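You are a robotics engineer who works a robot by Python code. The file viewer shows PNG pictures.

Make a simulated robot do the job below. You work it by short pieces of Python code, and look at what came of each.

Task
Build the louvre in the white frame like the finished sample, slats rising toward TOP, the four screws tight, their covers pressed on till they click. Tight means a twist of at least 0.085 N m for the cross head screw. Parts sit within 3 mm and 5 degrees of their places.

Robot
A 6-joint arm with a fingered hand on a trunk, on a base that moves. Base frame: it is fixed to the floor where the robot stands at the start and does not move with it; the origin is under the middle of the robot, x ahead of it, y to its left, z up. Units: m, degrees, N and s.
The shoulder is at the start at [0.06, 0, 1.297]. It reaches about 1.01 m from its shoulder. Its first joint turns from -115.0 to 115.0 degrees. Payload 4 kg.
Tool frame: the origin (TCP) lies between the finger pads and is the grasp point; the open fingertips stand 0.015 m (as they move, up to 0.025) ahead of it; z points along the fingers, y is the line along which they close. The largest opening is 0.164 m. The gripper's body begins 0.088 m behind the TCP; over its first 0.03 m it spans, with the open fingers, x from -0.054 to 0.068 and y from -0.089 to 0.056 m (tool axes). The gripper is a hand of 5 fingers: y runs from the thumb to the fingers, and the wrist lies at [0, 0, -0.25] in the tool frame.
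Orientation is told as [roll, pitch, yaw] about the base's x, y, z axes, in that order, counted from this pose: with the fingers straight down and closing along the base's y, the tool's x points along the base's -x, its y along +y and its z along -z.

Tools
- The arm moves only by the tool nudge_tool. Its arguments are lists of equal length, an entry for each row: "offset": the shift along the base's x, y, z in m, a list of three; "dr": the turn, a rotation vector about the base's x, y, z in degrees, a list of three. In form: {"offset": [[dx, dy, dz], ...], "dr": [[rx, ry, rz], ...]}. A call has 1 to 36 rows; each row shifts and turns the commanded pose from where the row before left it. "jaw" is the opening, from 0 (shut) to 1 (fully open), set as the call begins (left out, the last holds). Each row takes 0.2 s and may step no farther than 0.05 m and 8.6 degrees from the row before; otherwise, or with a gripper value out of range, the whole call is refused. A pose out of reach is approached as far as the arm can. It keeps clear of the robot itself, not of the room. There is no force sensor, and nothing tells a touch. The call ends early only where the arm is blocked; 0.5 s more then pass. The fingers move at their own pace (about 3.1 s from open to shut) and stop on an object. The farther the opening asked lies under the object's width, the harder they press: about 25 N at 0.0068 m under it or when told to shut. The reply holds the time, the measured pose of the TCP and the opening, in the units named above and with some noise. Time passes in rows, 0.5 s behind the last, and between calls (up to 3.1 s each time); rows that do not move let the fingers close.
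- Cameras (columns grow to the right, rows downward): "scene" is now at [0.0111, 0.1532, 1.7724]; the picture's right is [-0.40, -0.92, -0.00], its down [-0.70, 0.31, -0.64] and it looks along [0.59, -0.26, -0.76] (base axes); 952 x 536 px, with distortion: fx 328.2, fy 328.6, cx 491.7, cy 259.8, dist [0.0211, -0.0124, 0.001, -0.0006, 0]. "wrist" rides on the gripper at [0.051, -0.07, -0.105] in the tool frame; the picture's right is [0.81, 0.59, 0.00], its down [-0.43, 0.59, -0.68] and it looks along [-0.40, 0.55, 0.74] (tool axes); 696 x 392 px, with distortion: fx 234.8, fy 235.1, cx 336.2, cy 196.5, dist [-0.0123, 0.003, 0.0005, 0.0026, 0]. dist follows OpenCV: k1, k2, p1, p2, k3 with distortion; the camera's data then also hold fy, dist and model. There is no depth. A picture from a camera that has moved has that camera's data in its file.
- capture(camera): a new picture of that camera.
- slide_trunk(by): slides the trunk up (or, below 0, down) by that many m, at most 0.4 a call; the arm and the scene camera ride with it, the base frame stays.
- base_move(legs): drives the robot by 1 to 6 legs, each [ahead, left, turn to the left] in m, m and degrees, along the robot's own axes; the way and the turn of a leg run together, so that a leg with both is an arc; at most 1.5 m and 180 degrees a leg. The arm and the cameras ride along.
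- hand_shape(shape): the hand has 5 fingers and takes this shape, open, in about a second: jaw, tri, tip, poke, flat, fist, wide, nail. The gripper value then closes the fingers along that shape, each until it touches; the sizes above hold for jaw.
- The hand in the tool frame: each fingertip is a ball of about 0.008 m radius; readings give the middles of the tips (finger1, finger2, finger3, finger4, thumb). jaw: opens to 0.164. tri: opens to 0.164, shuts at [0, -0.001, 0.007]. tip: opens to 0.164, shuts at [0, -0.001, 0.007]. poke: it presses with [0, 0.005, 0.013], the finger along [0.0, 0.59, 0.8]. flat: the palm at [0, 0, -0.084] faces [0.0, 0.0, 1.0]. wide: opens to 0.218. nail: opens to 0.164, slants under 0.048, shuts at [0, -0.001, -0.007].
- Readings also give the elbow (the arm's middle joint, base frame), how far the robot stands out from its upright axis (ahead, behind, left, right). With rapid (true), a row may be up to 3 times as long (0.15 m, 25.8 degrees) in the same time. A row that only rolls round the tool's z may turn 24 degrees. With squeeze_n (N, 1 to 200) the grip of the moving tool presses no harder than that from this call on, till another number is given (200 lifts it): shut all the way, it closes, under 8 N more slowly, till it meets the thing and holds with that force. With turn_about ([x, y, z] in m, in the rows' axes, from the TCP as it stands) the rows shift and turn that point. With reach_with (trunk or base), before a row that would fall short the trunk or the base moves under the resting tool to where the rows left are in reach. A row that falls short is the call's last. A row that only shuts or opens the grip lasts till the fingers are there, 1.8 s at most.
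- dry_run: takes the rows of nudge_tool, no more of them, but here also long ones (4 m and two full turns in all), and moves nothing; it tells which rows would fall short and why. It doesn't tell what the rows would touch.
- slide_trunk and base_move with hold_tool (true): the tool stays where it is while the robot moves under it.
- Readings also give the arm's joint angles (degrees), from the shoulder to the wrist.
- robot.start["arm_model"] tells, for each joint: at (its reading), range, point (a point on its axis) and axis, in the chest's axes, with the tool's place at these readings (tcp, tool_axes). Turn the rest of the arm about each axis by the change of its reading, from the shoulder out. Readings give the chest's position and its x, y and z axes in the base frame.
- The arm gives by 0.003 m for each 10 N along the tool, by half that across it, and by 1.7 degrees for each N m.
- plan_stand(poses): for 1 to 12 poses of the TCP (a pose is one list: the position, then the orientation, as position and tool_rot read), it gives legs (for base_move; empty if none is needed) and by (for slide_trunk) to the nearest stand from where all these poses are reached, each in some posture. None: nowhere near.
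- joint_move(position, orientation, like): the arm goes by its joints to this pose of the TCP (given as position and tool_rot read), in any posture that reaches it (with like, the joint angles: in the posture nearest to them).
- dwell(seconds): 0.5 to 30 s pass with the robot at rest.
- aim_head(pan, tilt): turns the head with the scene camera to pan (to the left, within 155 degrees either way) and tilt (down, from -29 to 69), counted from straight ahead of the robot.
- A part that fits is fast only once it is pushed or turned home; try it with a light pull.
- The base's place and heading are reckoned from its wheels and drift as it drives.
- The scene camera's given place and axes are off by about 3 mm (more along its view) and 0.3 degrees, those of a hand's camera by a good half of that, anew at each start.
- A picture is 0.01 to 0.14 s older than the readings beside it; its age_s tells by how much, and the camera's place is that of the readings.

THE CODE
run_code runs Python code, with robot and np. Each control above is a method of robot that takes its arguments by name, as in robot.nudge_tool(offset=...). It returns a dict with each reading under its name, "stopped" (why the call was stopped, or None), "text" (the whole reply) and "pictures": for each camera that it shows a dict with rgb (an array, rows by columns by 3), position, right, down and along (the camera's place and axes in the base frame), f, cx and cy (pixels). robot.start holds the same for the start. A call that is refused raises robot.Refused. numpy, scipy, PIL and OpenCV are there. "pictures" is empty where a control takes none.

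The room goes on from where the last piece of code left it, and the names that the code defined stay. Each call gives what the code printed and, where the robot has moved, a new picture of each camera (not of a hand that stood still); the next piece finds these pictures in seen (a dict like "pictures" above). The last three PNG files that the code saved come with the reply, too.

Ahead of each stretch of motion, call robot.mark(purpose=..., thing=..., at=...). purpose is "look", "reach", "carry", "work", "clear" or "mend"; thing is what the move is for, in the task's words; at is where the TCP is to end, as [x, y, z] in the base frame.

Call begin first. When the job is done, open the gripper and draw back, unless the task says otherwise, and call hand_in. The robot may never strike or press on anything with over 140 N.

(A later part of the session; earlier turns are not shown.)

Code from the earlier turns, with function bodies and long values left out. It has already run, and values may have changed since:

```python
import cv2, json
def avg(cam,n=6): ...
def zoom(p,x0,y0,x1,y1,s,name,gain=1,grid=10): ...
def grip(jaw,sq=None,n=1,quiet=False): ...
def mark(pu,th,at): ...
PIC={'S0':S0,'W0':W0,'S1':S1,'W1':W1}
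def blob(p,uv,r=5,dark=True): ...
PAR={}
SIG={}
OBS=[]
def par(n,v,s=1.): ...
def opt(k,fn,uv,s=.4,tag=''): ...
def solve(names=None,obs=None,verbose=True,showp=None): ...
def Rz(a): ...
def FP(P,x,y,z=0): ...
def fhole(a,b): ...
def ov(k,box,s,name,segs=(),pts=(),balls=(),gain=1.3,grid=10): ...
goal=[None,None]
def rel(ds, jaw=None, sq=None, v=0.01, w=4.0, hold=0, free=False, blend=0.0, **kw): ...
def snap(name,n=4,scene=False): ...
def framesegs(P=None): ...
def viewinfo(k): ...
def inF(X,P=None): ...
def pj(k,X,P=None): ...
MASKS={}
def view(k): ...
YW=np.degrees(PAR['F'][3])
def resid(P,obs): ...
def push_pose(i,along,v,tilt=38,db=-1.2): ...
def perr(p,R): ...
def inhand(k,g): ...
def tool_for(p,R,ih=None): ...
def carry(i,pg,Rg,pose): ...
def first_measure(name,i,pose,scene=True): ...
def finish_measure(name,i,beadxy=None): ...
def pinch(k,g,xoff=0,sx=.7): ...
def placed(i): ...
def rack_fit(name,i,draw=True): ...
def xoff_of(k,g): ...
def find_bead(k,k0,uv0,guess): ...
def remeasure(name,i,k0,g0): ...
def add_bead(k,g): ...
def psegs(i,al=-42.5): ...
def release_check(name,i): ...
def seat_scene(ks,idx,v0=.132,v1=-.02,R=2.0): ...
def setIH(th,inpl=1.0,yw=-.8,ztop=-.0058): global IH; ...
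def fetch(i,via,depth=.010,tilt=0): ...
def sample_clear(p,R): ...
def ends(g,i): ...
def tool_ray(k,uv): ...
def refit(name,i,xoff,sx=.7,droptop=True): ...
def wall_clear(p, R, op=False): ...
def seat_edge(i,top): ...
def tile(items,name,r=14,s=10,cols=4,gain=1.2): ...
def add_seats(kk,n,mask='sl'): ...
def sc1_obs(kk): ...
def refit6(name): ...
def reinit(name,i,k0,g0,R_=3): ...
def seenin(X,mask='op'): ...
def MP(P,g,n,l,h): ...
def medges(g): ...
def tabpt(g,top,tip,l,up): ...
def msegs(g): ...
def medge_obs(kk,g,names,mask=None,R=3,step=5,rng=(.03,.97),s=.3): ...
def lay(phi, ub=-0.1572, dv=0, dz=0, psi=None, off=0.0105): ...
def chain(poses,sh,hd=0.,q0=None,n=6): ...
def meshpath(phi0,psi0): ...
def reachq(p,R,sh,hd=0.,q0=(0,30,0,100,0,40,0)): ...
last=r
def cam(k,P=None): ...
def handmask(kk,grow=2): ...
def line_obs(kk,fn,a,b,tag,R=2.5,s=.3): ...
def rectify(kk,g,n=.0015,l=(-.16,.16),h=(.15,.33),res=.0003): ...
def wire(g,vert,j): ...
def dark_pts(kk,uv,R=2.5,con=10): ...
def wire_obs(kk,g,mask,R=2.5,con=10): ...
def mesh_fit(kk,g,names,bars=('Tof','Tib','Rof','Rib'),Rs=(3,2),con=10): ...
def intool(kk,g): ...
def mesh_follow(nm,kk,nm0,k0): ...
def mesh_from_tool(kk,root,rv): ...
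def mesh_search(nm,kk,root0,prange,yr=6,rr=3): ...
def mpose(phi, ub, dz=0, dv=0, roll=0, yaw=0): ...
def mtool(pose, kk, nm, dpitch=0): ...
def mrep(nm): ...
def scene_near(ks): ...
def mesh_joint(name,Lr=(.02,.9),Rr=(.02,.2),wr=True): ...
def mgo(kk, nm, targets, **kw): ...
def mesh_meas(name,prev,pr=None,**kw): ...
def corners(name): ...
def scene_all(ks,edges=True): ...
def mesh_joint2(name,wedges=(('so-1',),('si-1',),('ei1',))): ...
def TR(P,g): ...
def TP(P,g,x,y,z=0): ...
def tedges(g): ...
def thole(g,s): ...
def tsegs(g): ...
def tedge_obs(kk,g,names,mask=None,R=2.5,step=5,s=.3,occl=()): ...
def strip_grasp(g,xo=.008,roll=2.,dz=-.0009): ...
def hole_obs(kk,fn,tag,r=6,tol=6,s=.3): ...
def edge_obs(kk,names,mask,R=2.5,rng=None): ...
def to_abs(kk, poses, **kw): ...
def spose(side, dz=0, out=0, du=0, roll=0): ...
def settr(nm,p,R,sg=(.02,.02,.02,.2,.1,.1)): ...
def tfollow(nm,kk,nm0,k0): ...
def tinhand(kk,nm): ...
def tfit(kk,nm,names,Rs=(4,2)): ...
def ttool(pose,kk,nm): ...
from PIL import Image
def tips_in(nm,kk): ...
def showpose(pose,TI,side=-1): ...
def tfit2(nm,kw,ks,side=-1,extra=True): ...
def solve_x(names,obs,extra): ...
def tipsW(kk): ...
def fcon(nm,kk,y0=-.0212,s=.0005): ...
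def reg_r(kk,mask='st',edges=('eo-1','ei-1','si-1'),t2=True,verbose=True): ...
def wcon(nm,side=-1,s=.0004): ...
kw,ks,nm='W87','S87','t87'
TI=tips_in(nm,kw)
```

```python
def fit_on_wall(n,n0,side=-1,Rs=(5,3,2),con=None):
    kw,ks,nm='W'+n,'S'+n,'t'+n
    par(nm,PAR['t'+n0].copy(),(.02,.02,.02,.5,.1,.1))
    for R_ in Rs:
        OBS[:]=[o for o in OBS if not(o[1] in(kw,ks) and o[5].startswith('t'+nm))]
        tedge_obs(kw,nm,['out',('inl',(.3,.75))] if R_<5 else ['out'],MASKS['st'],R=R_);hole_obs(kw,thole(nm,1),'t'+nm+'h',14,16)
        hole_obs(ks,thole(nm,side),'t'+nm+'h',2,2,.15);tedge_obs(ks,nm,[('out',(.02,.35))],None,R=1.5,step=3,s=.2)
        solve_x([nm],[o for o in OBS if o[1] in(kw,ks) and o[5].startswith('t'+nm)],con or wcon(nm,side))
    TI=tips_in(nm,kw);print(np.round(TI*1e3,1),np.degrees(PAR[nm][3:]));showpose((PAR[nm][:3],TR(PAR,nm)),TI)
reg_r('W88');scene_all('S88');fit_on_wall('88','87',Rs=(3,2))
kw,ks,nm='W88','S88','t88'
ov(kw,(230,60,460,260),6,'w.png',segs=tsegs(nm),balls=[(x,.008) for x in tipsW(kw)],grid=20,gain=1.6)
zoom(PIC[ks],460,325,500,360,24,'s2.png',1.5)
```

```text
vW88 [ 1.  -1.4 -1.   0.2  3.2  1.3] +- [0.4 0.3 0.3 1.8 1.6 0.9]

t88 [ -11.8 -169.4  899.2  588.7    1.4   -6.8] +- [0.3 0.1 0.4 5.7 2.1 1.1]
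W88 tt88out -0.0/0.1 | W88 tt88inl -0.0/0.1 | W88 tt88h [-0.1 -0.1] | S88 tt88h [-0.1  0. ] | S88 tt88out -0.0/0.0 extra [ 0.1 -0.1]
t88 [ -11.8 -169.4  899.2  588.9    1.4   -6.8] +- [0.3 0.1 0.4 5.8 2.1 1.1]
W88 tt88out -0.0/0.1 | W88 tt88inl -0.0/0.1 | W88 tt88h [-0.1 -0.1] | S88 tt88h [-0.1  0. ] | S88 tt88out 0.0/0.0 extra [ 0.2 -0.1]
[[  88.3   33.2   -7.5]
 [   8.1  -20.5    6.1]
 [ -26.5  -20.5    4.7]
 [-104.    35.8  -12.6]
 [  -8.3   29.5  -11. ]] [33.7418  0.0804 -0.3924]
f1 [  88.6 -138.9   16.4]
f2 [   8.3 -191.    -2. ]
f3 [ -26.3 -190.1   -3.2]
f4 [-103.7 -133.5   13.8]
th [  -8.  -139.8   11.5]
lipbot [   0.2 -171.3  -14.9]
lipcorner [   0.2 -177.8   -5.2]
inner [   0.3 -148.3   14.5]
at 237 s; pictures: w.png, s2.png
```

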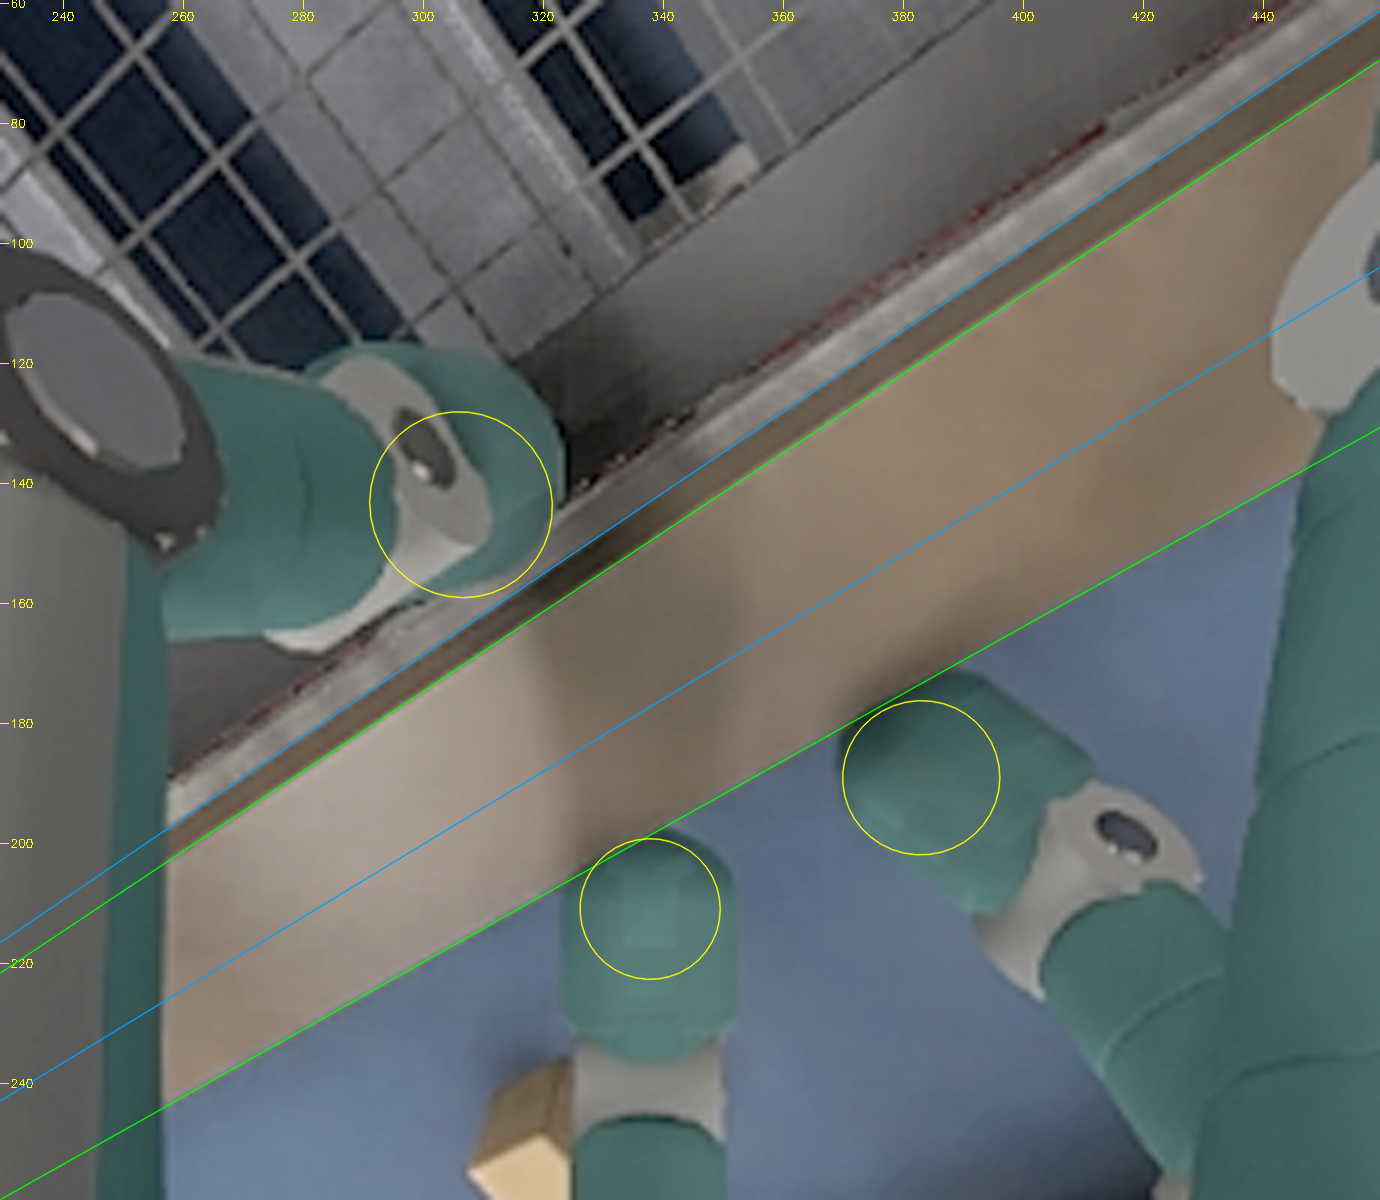

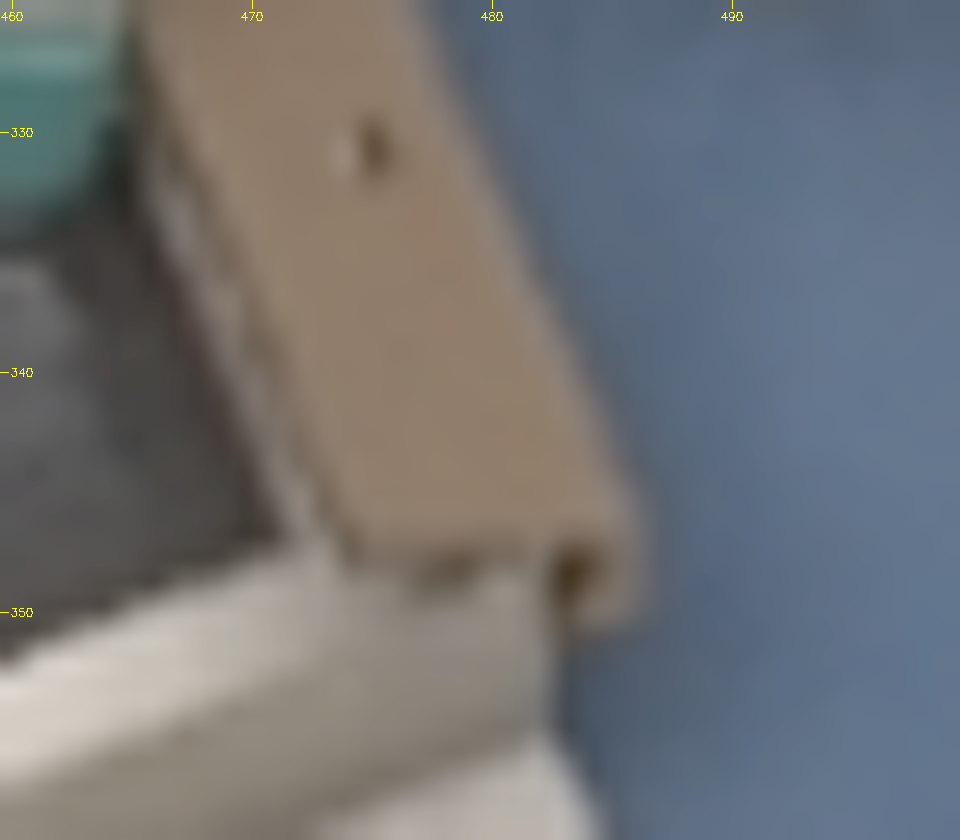

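```python
grip(.297)
snap('89',3,scene=True);print(last['gripper_width'],last['fingertips'])
reg_r('W89');scene_all('S89')
zoom(PIC['S89'],420,240,520,370,8,'s2.png',1.4)
zoom(PIC['W89'],230,60,460,260,6,'w.png',1.6,20)
for k in('W86','W87','W88','W89'): print(viewinfo(k)[0],PIC[k]['cmd'][0])
```

```text
t 238.2 p [-0.0226 -0.1656  0.9039] err mm [-1.  -1.1 -1. ] deg [0.19 0.13 0.51] w 0.0496
0.0496 [[0.11, -0.036, -0.008], [0.019, 0.0265, 0.006], [-0.0206, 0.0263, 0.0072], [-0.1102, -0.0364, -0.0084], [0.0007, -0.0318, 0.0057]]
no si-1
no si-1
vW89 [ 1.8 -1.  -0.7  0.4  1.8  0.3] +- [0.7 0.4 0.5 1.8 1.8 1.5]

[-0.0205 -0.169   0.9047] [-0.0216 -0.1675  0.9032]
[-0.0204 -0.1683  0.9039] [-0.0216 -0.1665  0.9044]
[-0.0207 -0.1666  0.9042] [-0.0216 -0.1645  0.9049]
[-0.0207 -0.1668  0.904 ] [-0.0216 -0.1645  0.9049]
at 238 s; pictures: scene, wrist, s2.png, w.png
```

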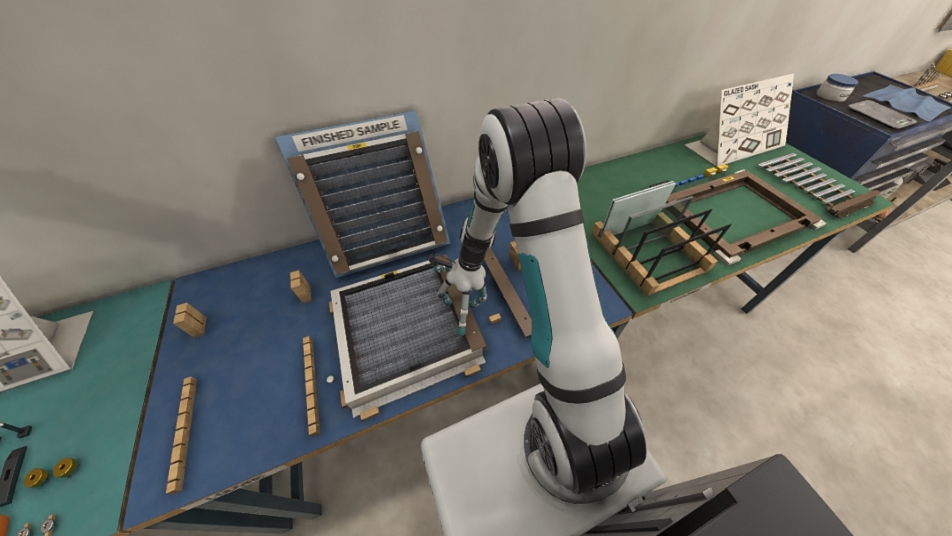

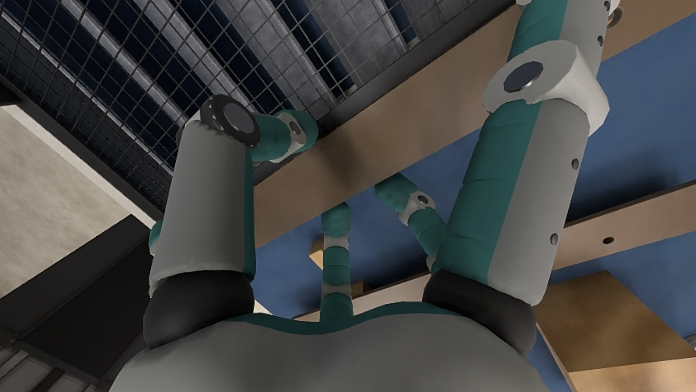

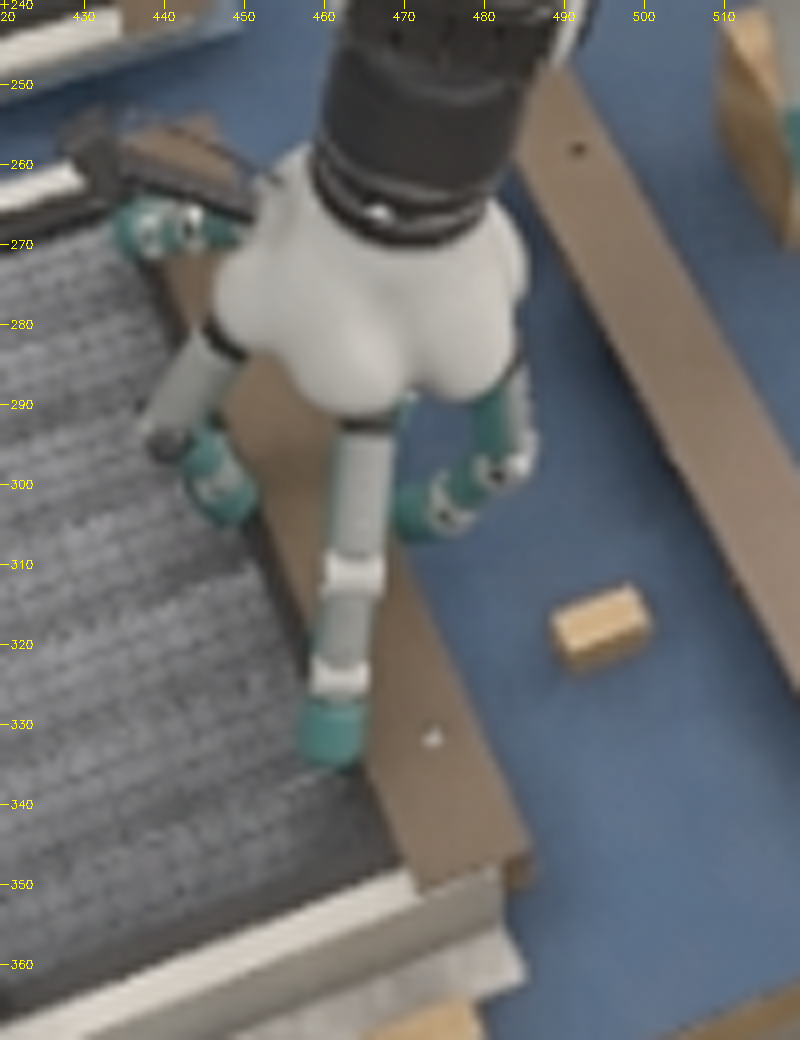

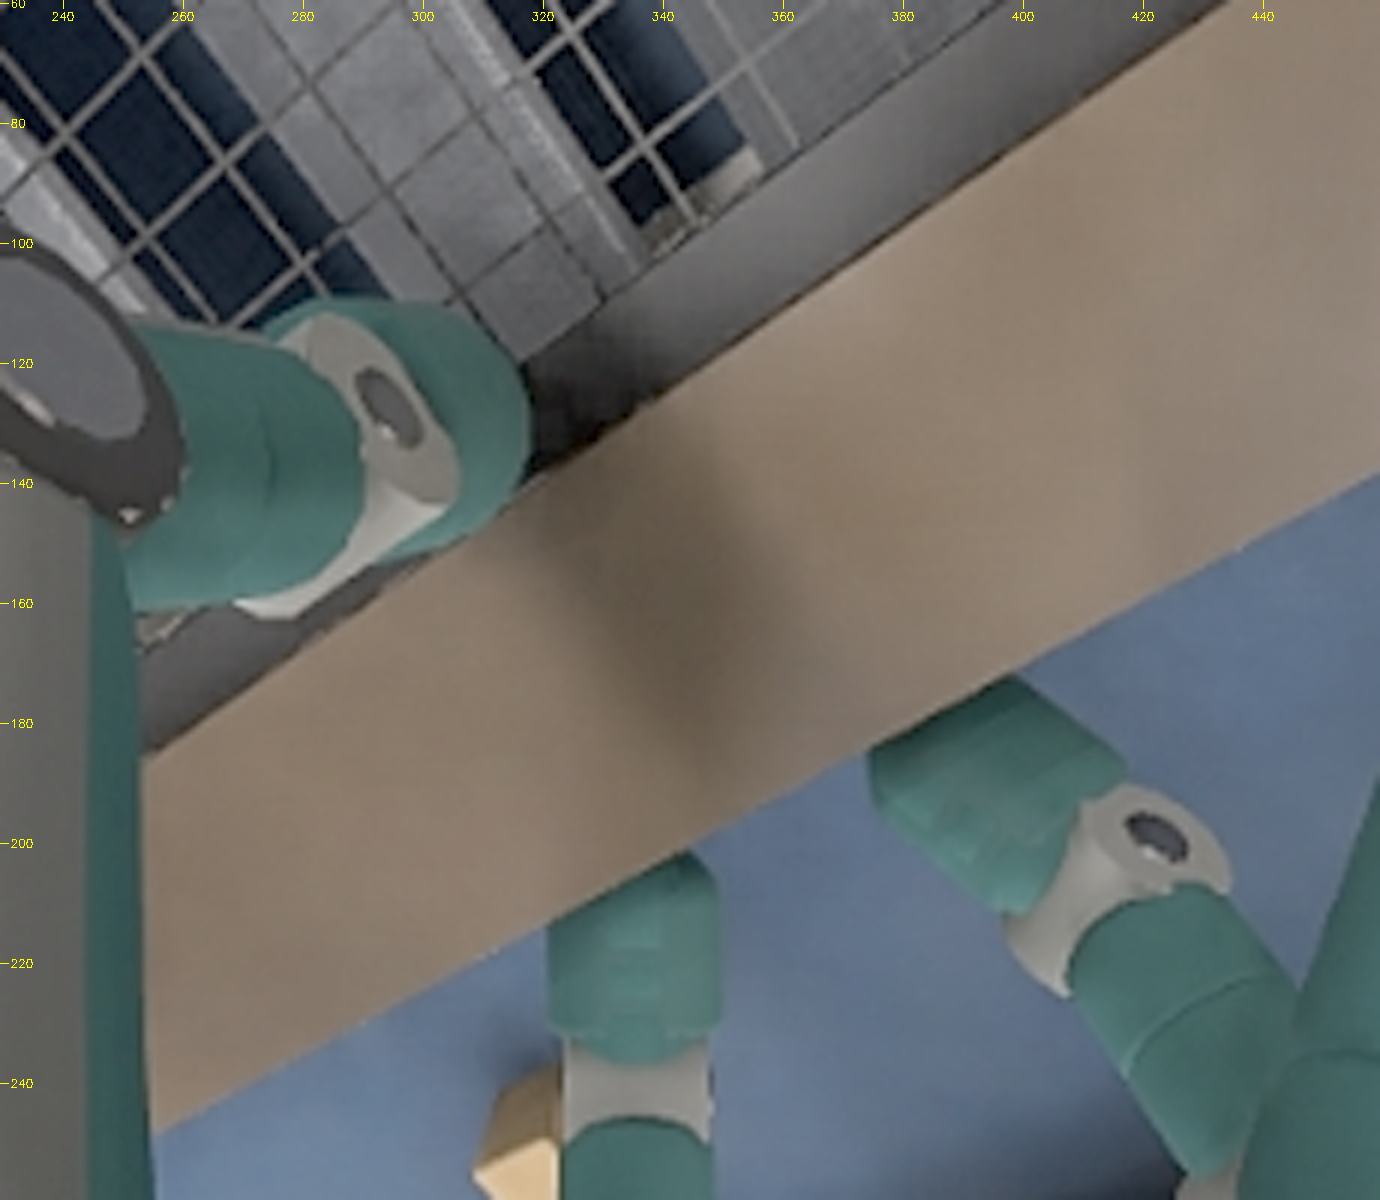

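```python
def flatcon(nm,s=.0002):
    return lambda P:[(P[nm][2]-P['F'][2]-P['td'][3])/s,P[nm][3]/.003,P[nm][4]/.001]
nm,kw,ks='t89','W89','S89'
par(nm,np.r_[FP(PAR,0,-.168,.0038),0,0,PAR['F'][3]],(.02,.02,.02,.5,.1,.1))
for R_ in(6,3,2):
    OBS[:]=[o for o in OBS if not(o[1] in(kw,ks) and o[5].startswith('t'+nm))]
    tedge_obs(kw,nm,['out',('in',(.3,.8))],MASKS['st'],R=R_)
    uv=pj(ks,thole(nm,-1)(PAR))[0];b=blob(PIC[ks],(473.6,331.7),2,dark=False);opt(ks,thole(nm,-1),b,.15,'t'+nm+'h')
    tedge_obs(ks,nm,[('out',(.02,.35)),'n'],None,R=1.5,step=2,s=.2)
    solve_x([nm],[o for o in OBS if o[1] in(kw,ks) and o[5].startswith('t'+nm)],flatcon(nm))
TI=tips_in(nm,kw);print(np.round(TI*1e3,1),np.degrees(PAR[nm][3:]));showpose((PAR[nm][:3],TR(PAR,nm)),TI)
ov(kw,(0,0,696,392),2,'w.png',segs=tsegs(nm)+framesegs()[:4],pts=[thole(nm,1)(PAR)],balls=[(x,.008) for x in tipsW(kw)],grid=50)
ov(ks,(450,310,510,370),14,'s.png',segs=tsegs(nm)+framesegs()[:4],pts=[thole(nm,-1)(PAR)])
```

```text
t89 [ -12.5 -166.6  899.1   -2.2   -0.4  -12.1] +- [0.3 0.1 0.2 3.  1.  1. ]
W89 tt89out 0.6/0.2 | W89 tt89in -0.4/0.2 | S89 tt89h [ 0.2 -0.2] | S89 tt89out 0.2/0.1 | S89 tt89n -0.0/0.1 extra [ 1.5 -0.7 -0.4]
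t89 [ -12.5 -166.6  899.1   -2.2   -0.4  -12.1] +- [0.3 0.1 0.2 3.  1.  1.1]
W89 tt89out 0.6/0.2 | W89 tt89in -0.5/0.2 | S89 tt89h [ 0.3 -0.2] | S89 tt89out 0.2/0.0 | S89 tt89n -0.0/0.1 extra [ 1.5 -0.7 -0.4]
t89 [ -12.5 -166.6  899.1   -2.2   -0.4  -12.1] +- [0.3 0.1 0.2 3.  1.  1.1]
W89 tt89out 0.6/0.2 | W89 tt89in -0.5/0.2 | S89 tt89h [ 0.3 -0.2] | S89 tt89out 0.2/0.0 | S89 tt89n -0.0/0.1 extra [ 1.5 -0.7 -0.4]
[[ 102.2   30.8   22.9]
 [  10.6  -24.8   -7.3]
 [ -29.   -23.7   -8.9]
 [-118.    34.6   20.7]
 [  -7.    31.9    7.3]] [-0.1261 -0.0207 -0.6906]
f1 [ 101.8 -137.6   27. ]
f2 [   9.8 -192.6   -3.1]
f3 [ -29.7 -191.1   -4.7]
f4 [-118.3 -132.1   24.7]
th [  -7.3 -135.7   11.3]
lipbot [  -0.7 -179.1  -11.4]
lipcorner [  -0.7 -179.     0.3]
inner [  -0.4 -143.5    0.3]
at 238 s; pictures: w.png, s.png
```

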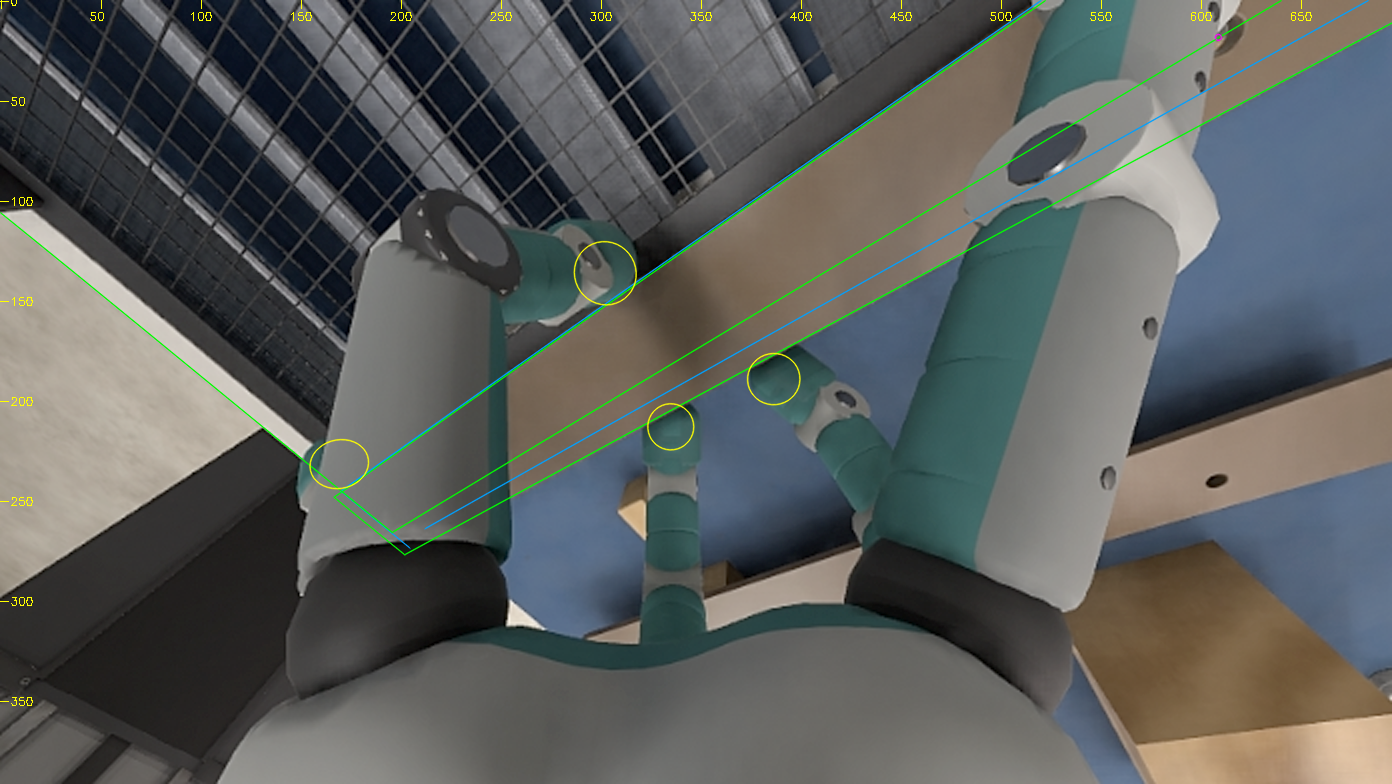

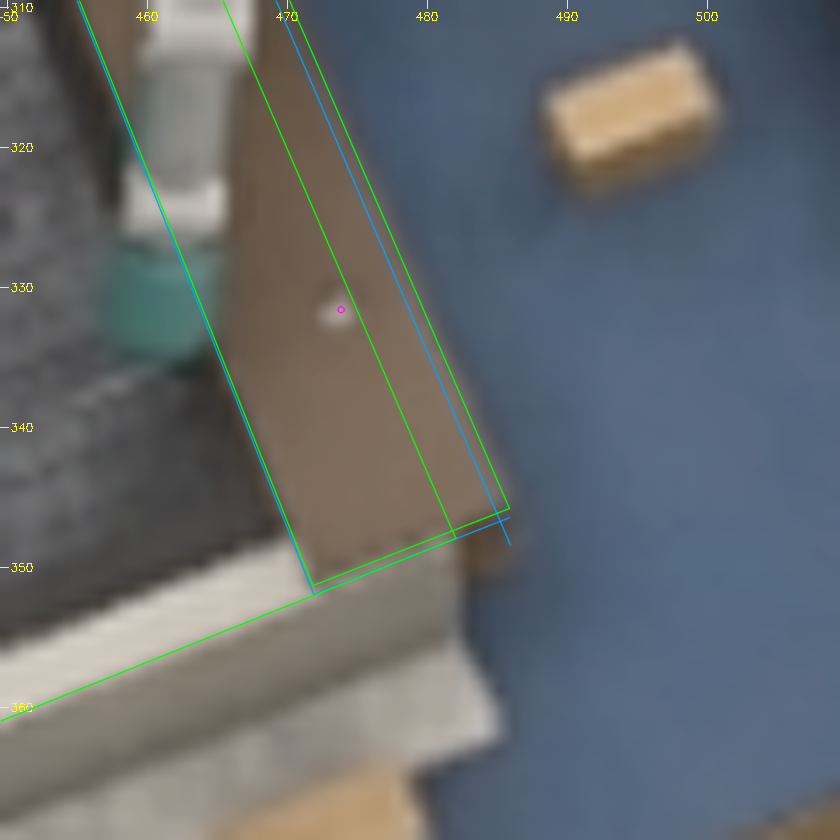

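```python
p,R=viewinfo('W89');print(np.degrees(np.arctan2(R[1,0],R[0,0])),YW)
Xf=tipsW('W89')[1:3].mean(0);dyaw=np.degrees(PAR['F'][3])-np.degrees(np.arctan2(R[1,0],R[0,0]));print(dyaw)
Q=Rz(np.radians(dyaw));
def hp(d): return Xf+np.array(d)+Q@(p-Xf),Q@R
mark('mend','right strip',hp([-.003,.011,.0005])[0])
to_abs('W89',[hp([-.003,.0012,.0005]),hp([-.003,.011,.0005])],v=.004,w=3.)
snap('90',4,scene=True);print(last['gripper_width'],last['fingertips'])
reg_r('W90',edges=('eo-1','ei-1'));scene_all('S90')
zoom(PIC['S90'],450,310,510,370,14,'s2.png',1.4)
zoom(PIC['W90'],560,0,696,80,10,'w.png',1.4,10)
```

```text
-1.6024496992323136 -0.234277524855508
1.3681721743768056
t 240.4 p [-0.0252 -0.1549  0.9041] off mm [-0.9  0.9 -0.4] deg [-0.17 -0.26 -0.08] w 0.05 stop None
0.05 [[0.1122, -0.0355, -0.0111], [0.0194, 0.0269, 0.0068], [-0.0191, 0.0267, 0.0059], [-0.1121, -0.0373, -0.0113], [0.0007, -0.0318, 0.0057]]
vW90 [ 1.5 -0.7 -0.8 -0.2  1.4  0.5] +- [0.7 0.5 0.5 1.8 1.8 1.5]
at 240 s; pictures: scene, wrist, s2.png, w.png
```

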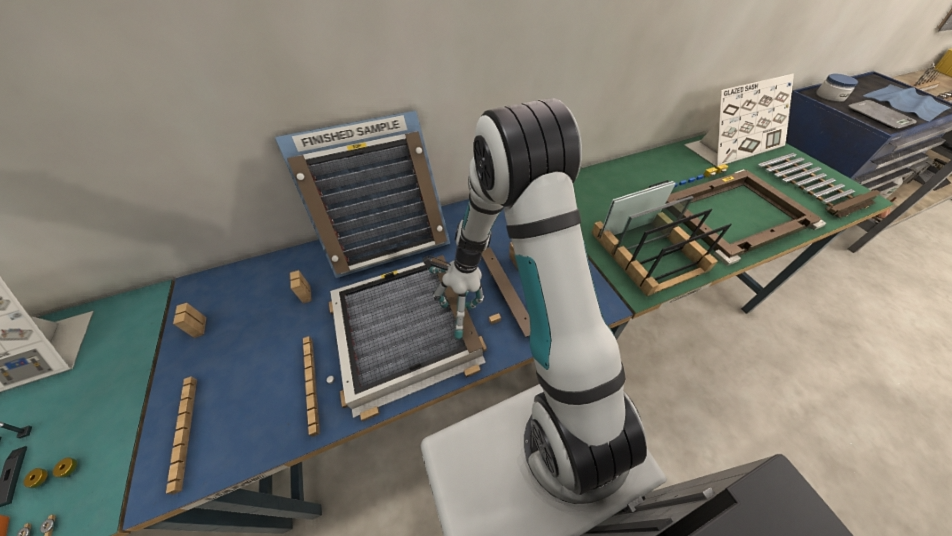

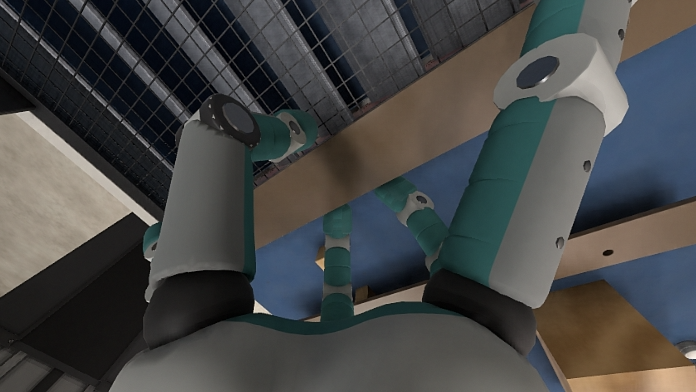

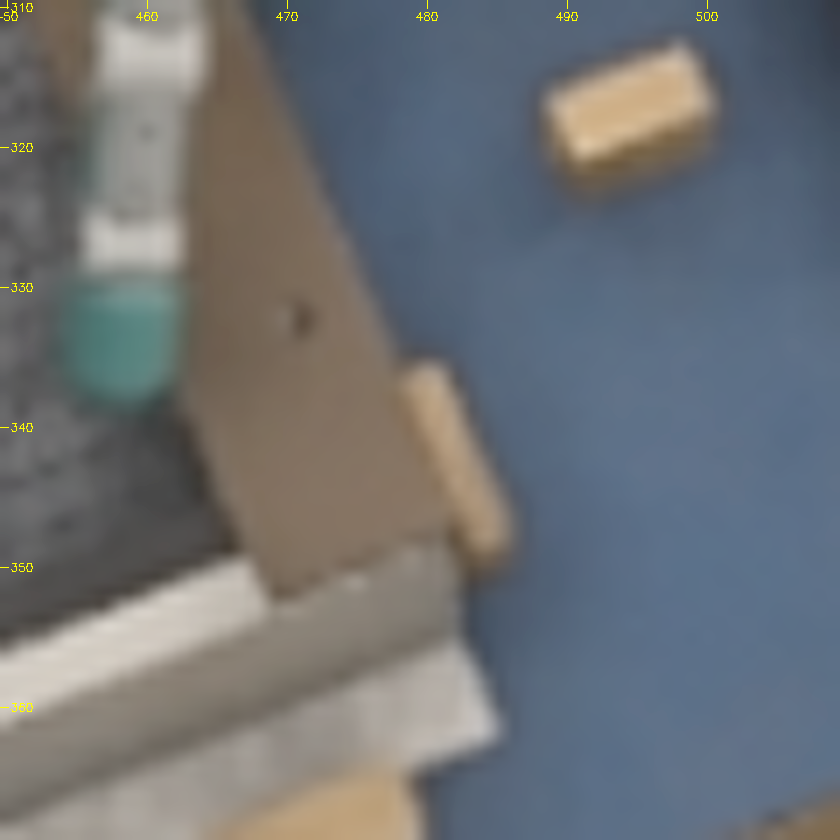

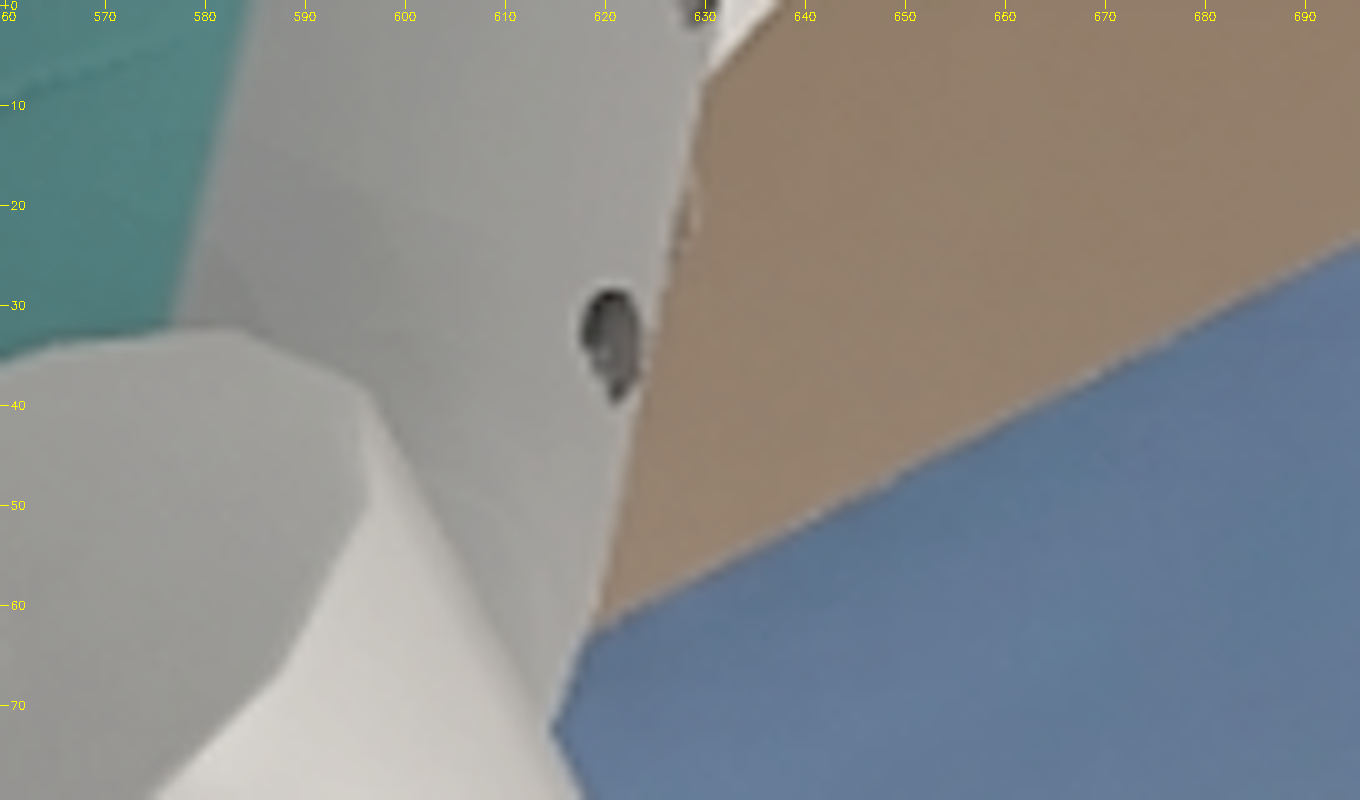

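```python
nm,kw,ks='t90','W90','S90'
par(nm,np.r_[FP(PAR,0,-.159,.0038),0,0,PAR['F'][3]],(.02,.02,.02,.5,.1,.1))
for R_ in(4,2):
    OBS[:]=[o for o in OBS if not(o[1] in(kw,ks) and o[5].startswith('t'+nm))]
    tedge_obs(kw,nm,['out',('in',(.3,.8))],MASKS['st'],R=R_)
    tedge_obs(ks,nm,[('out',(.15,.35)),'n',('in',(.02,.1))],None,R=1.5,step=2,s=.2)
    solve_x([nm],[o for o in OBS if o[1] in(kw,ks) and o[5].startswith('t'+nm)],flatcon(nm))
TI=tips_in(nm,kw);print(np.round(TI*1e3,1),np.degrees(PAR[nm][3:]));showpose((PAR[nm][:3],TR(PAR,nm)),TI)
def circ(c,r,R=np.eye(3),n=24,col=(255,0,255)):
    a=np.linspace(0,2*np.pi,n+1);X=[c+R@np.array([r*np.cos(t),r*np.sin(t),0]) for t in a];return [(X[i],X[i+1],col) for i in range(n)]
ov(kw,(560,0,696,80),10,'w.png',segs=tsegs(nm)+circ(thole(nm,1)(PAR),.0025)+circ(fhole(1,-1)(PAR)+[0,0,.0038],.0025,col=(255,255,0)),grid=10)
ov(ks,(455,322,490,360),24,'s.png',segs=tsegs(nm)+framesegs()[:4]+circ(thole(nm,-1)(PAR),.0025)+circ(fhole(-1,-1)(PAR),.002,col=(255,255,0)))
ov('W89',(560,0,696,80),10,'w2.png',segs=tsegs('t89')+circ(thole('t89',1)(PAR),.0025),grid=10)
```

```text
no S90 in
t90 [ -13.8 -156.8  899.    -1.8   -0.2   -9.9] +- [0.4 0.1 0.2 3.  1.  1.2]
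W90 tt90out 0.6/0.5 | W90 tt90in -0.2/0.3 | S90 tt90out -0.2/0.0 | S90 tt90n -0.1/0.5 extra [ 1.2 -0.6 -0.2]
no S90 in
t90 [ -14.3 -156.8  899.    -1.6   -0.1  -10. ] +- [0.3 0.1 0.2 3.  1.  1.2]
W90 tt90out 0.7/0.5 | W90 tt90in -0.2/0.3 | S90 tt90out -0.2/0.1 | S90 tt90n 0.0/0.1 extra [ 1.3 -0.5 -0.1]
[[ 102.7   33.9   26.6]
 [  10.8  -22.7   -7.6]
 [ -27.8  -22.9   -7.4]
 [-121.6   34.5   23.2]
 [  -8.5   33.8    7.4]] [-0.0942 -0.0085 -0.5718]
f1 [ 100.5 -124.6   30.6]
f2 [   8.3 -180.7   -3.5]
f3 [ -30.3 -180.7   -3.3]
f4 [-123.8 -122.7   27.2]
th [ -10.7 -124.    11.4]
lipbot [  -2.4 -169.3  -11.4]
lipcorner [  -2.4 -169.3    0.3]
inner [  -2.2 -133.8    0.2]
at 240 s; pictures: w.png, s.png, w2.png
```

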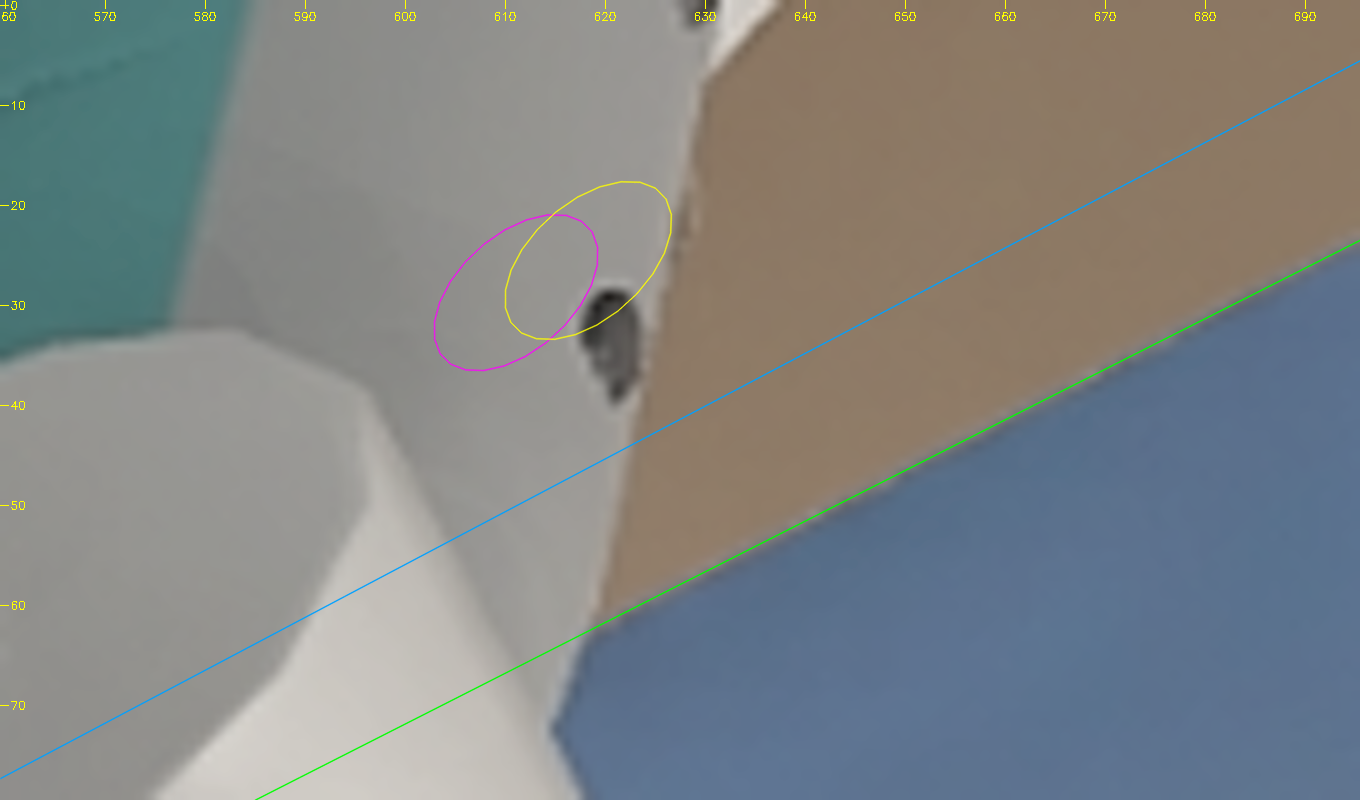

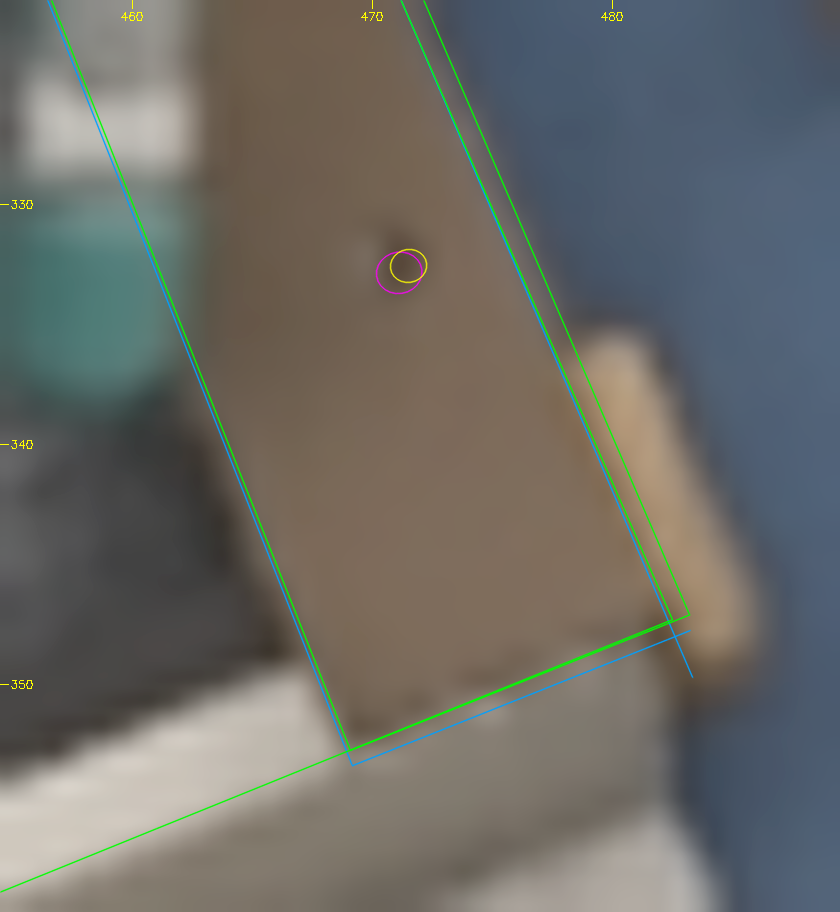

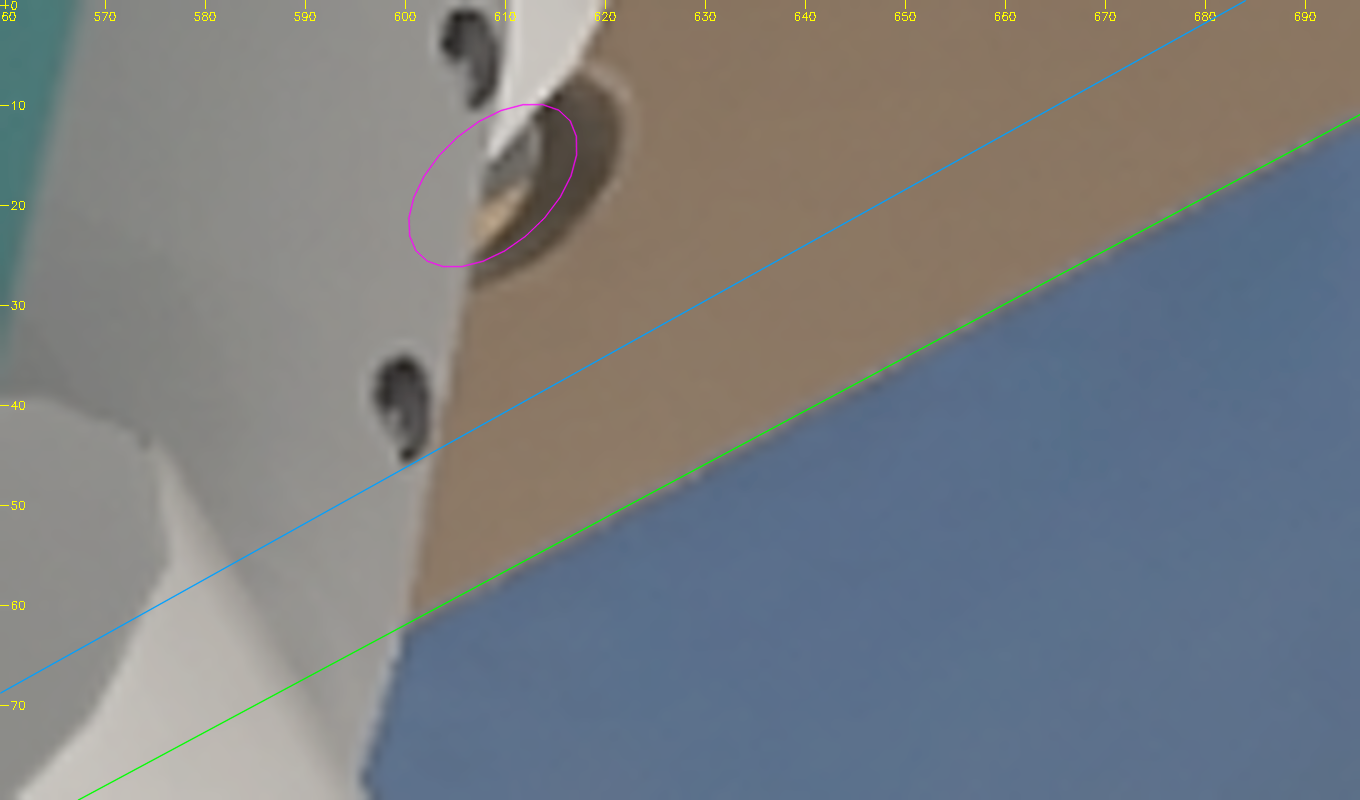

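```python
def shift_between(k0,k1,box):
    x0,y0,x1,y1=box
    a=PIC[k0]['rgb'].astype(np.float32).mean(2)[y0:y1,x0:x1];b=PIC[k1]['rgb'].astype(np.float32).mean(2)[y0:y1,x0:x1]
    a=cv2.GaussianBlur(a,(0,0),.8);b=cv2.GaussianBlur(b,(0,0),.8)
    M=np.eye(2,3,dtype=np.float32);cc,M=cv2.findTransformECC(a,b,M,cv2.MOTION_TRANSLATION,(3,100,1e-6),None,1);return np.round(M[:,2],2)
for k in('S85','S86','S87','S88','S89','S90'):
    print(k,'rack',shift_between('S80',k,(295,330,330,440)),'sample',shift_between('S80',k,(280,140,400,250)),'nearL',shift_between('S80',k,(342,380,365,412)),'farL',shift_between('S80',k,(326,285,350,304)),'tab',shift_between('S80',k,(400,355,440,392)))
print(PAR['vS85']*1e3,PAR['vS89']*1e3,PAR['vS90']*1e3)
PIC['S90b']=avg('scene',12)
zoom(PIC['S90b'],462,324,480,342,40,'s2.png',1.2,5)
```

```text
S85 rack [0.01 0.03] sample [ 0.02 -0.01] nearL [0.06 0.03] farL [ 0.01 -0.05] tab [-0.08  0.09]
S86 rack [ 0.02 -0.05] sample [0.03 0.03] nearL [-0.03 -0.08] farL [-0.01 -0.02] tab [-0.19 -0.01]
S87 rack [ 0.03 -0.02] sample [-0.02 -0.01] nearL [-0.01 -0.02] farL [-0.03 -0.06] tab [-0.07 -0.02]
S88 rack [-0.05  0.06] sample [-0.03  0.03] nearL [-0.03  0.04] farL [-0.09 -0.01] tab [-0.15  0.07]
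S89 rack [ 0.03 -0.04] sample [ 0.05 -0.03] nearL [ 0.05 -0.02] farL [ 0.05 -0.09] tab [-0.15  0.04]
S90 rack [-0.05  0.01] sample [-0.01  0.02] nearL [-0.04  0.02] farL [-0.09  0.04] tab [ 0.   -0.02]
[ 0.6213 -1.1161 -1.0989  1.011   0.072   0.3862] [-0.0868 -0.7252  0.4497  1.1231 -0.3451 -0.3077] [-1.2034  0.6588  2.6505 -0.0081  0.1212  3.2032]
at 240 s; pictures: s2.png
```

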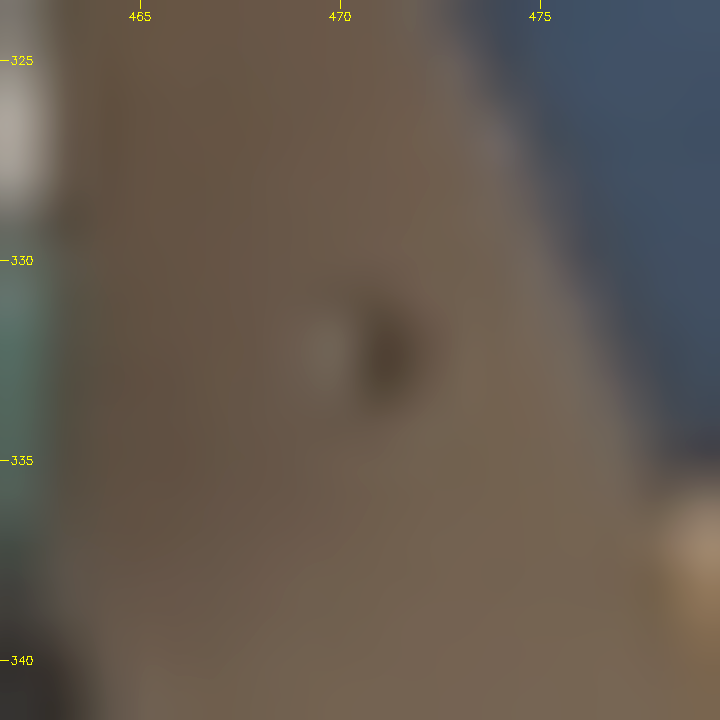

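```python
for k in('S79','S80','S82'):
    print(k,PAR.get('v'+k,None),[ (o[5]) for o in OBS if o[1]==k])
for ab in((-1,1),(-1,-1),(1,-1),(1,1)):
    print(ab,pj('S80',fhole(*ab)(PAR))[0],np.round(blob(PIC['S80'],pj('S80',fhole(*ab)(PAR))[0],2),2))
print(cam('S80')[0])
```

```text
S79 None []
S80 None []
S82 None []
(-1, 1) [347.0604 380.3976] [347.2  381.33]
(-1, -1) [471.0018 332.5169] [471.02 333.36]
(1, -1) [443.3316 267.3986] [443.47 268.22]
(1, 1) [335.7214 302.0787] [335.72 302.72]
[-0.5306 -0.0433  1.6922]
at 240 s; pictures: none, as the robot has not moved
```

```python
def scene_ref(ks):
    view(ks);SIG['v'+ks]=(np.zeros(6),np.r_[[.002]*3,np.radians([.15]*3)]);OBS[:]=[o for o in OBS if o[1]!=ks];d=PAR['Fd']
    for ab in((-1,1),(-1,-1),(1,-1),(1,1)):
        uv=pj(ks,fhole(*ab)(PAR))[0];b=np.array(blob(PIC[ks],uv,2));opt(ks,fhole(*ab),b,.12,'hole')
    for g in('t1','t2'):
        for s in(-1,1):
            uv=pj(ks,thole(g,s)(PAR))[0];b=np.array(blob(PIC[ks],uv,2));print(g,s,np.round(b-uv,2))
    solve(['v'+ks],[o for o in OBS if o[1]==ks])
    print([np.round(r,2) for r in resid(PAR,[o for o in OBS if o[1]==ks])])
scene_ref('S80')
def fix_scene(k,ref='S80'):
    for f in('position','right','down','along'): PIC[k][f]=PIC[ref][f]
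    view(k);PAR['v'+k]=PAR['v'+ref].copy();OBS[:]=[o for o in OBS if not(o[1]==k and o[5] in('hole','fr'))]
    s=[shift_between(ref,k,b) for b in((295,330,330,440),(170,290,215,345),(640,180,760,290))]
    print(k,'shift',s)
for k in('S88','S89','S90','S90b'): fix_scene(k)
ov('S80',(455,322,490,360),24,'s0.png',segs=framesegs()+circ(fhole(-1,-1)(PAR),.002,col=(255,255,0)))
nm,kw,ks='t90','W90','S90b'
par(nm,np.r_[FP(PAR,0,-.158,.0038),0,0,PAR['F'][3]],(.02,.02,.02,.5,.1,.1))
for R_ in(3,2):
    OBS[:]=[o for o in OBS if not(o[5].startswith('t'+nm))]
    tedge_obs(kw,nm,['out',('in',(.3,.8))],MASKS['st'],R=R_)
    tedge_obs(ks,nm,[('out',(.15,.35)),('in',(.02,.1))],None,R=1.5,step=2,s=.2)
    solve_x([nm],[o for o in OBS if o[1] in(kw,ks) and o[5].startswith('t'+nm)],flatcon(nm))
for s in(-1,1): print(np.round(np.array(inF(thole(nm,s)(PAR)))*1e3,1))
ov(ks,(455,322,490,360),24,'s.png',segs=tsegs(nm)+framesegs()+circ(thole(nm,-1)(PAR),.0032)+circ(fhole(-1,-1)(PAR),.002,col=(255,255,0)))
```

```text
t1 -1 [0.28 0.22]
t1 1 [-1.88 -1.82]
t2 -1 [-0.03  0.32]
t2 1 [-0.23 -0.35]
vS80 [-0.7 -1.4 -0.2  1.   0.4 -0.6] +- [1.3 1.4 0.8 1.4 1.4 0.9]

[array([-0.09, -0.06]), array([0.07, 0.01]), array([-0.05, -0.06]), array([0.08, 0.11])]
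S88 shift [array([-0.05,  0.06], dtype=float32), array([-0.05,  0.09], dtype=float32), array([-0.  ,  0.01], dtype=float32)]
S89 shift [array([ 0.03, -0.04], dtype=float32), array([ 0.04, -0.03], dtype=float32), array([0.05, 0.03], dtype=float32)]
S90 shift [array([-0.05,  0.01], dtype=float32), array([0.02, 0.08], dtype=float32), array([-0.06, -0.02], dtype=float32)]
S90b shift [array([-0.04,  0.01], dtype=float32), array([0.02, 0.08], dtype=float32), array([-0.06, -0.02], dtype=float32)]
no S90b in
t90 [ -13.3 -157.1  899.1   -2.6   -0.5   -6.3] +- [20.   0.2  0.2  3.   1.   1.2]
W90 tt90out 0.5/0.1 | W90 tt90in -0.6/0.2 | S90b tt90out 0.2/0.1 extra [ 1.4 -0.9 -0.5]
no S90b in
t90 [ -13.4 -157.1  899.1   -2.6   -0.5   -6. ] +- [20.   0.2  0.2  3.   1.   1.2]
W90 tt90out 0.5/0.1 | W90 tt90in -0.6/0.2 | S90b tt90out 0.2/0.1 extra [ 1.5 -0.9 -0.5]
[-121.5 -158.     4.1]
[ 118.5 -158.5    4.2]
at 240 s; pictures: s0.png, s.png
```

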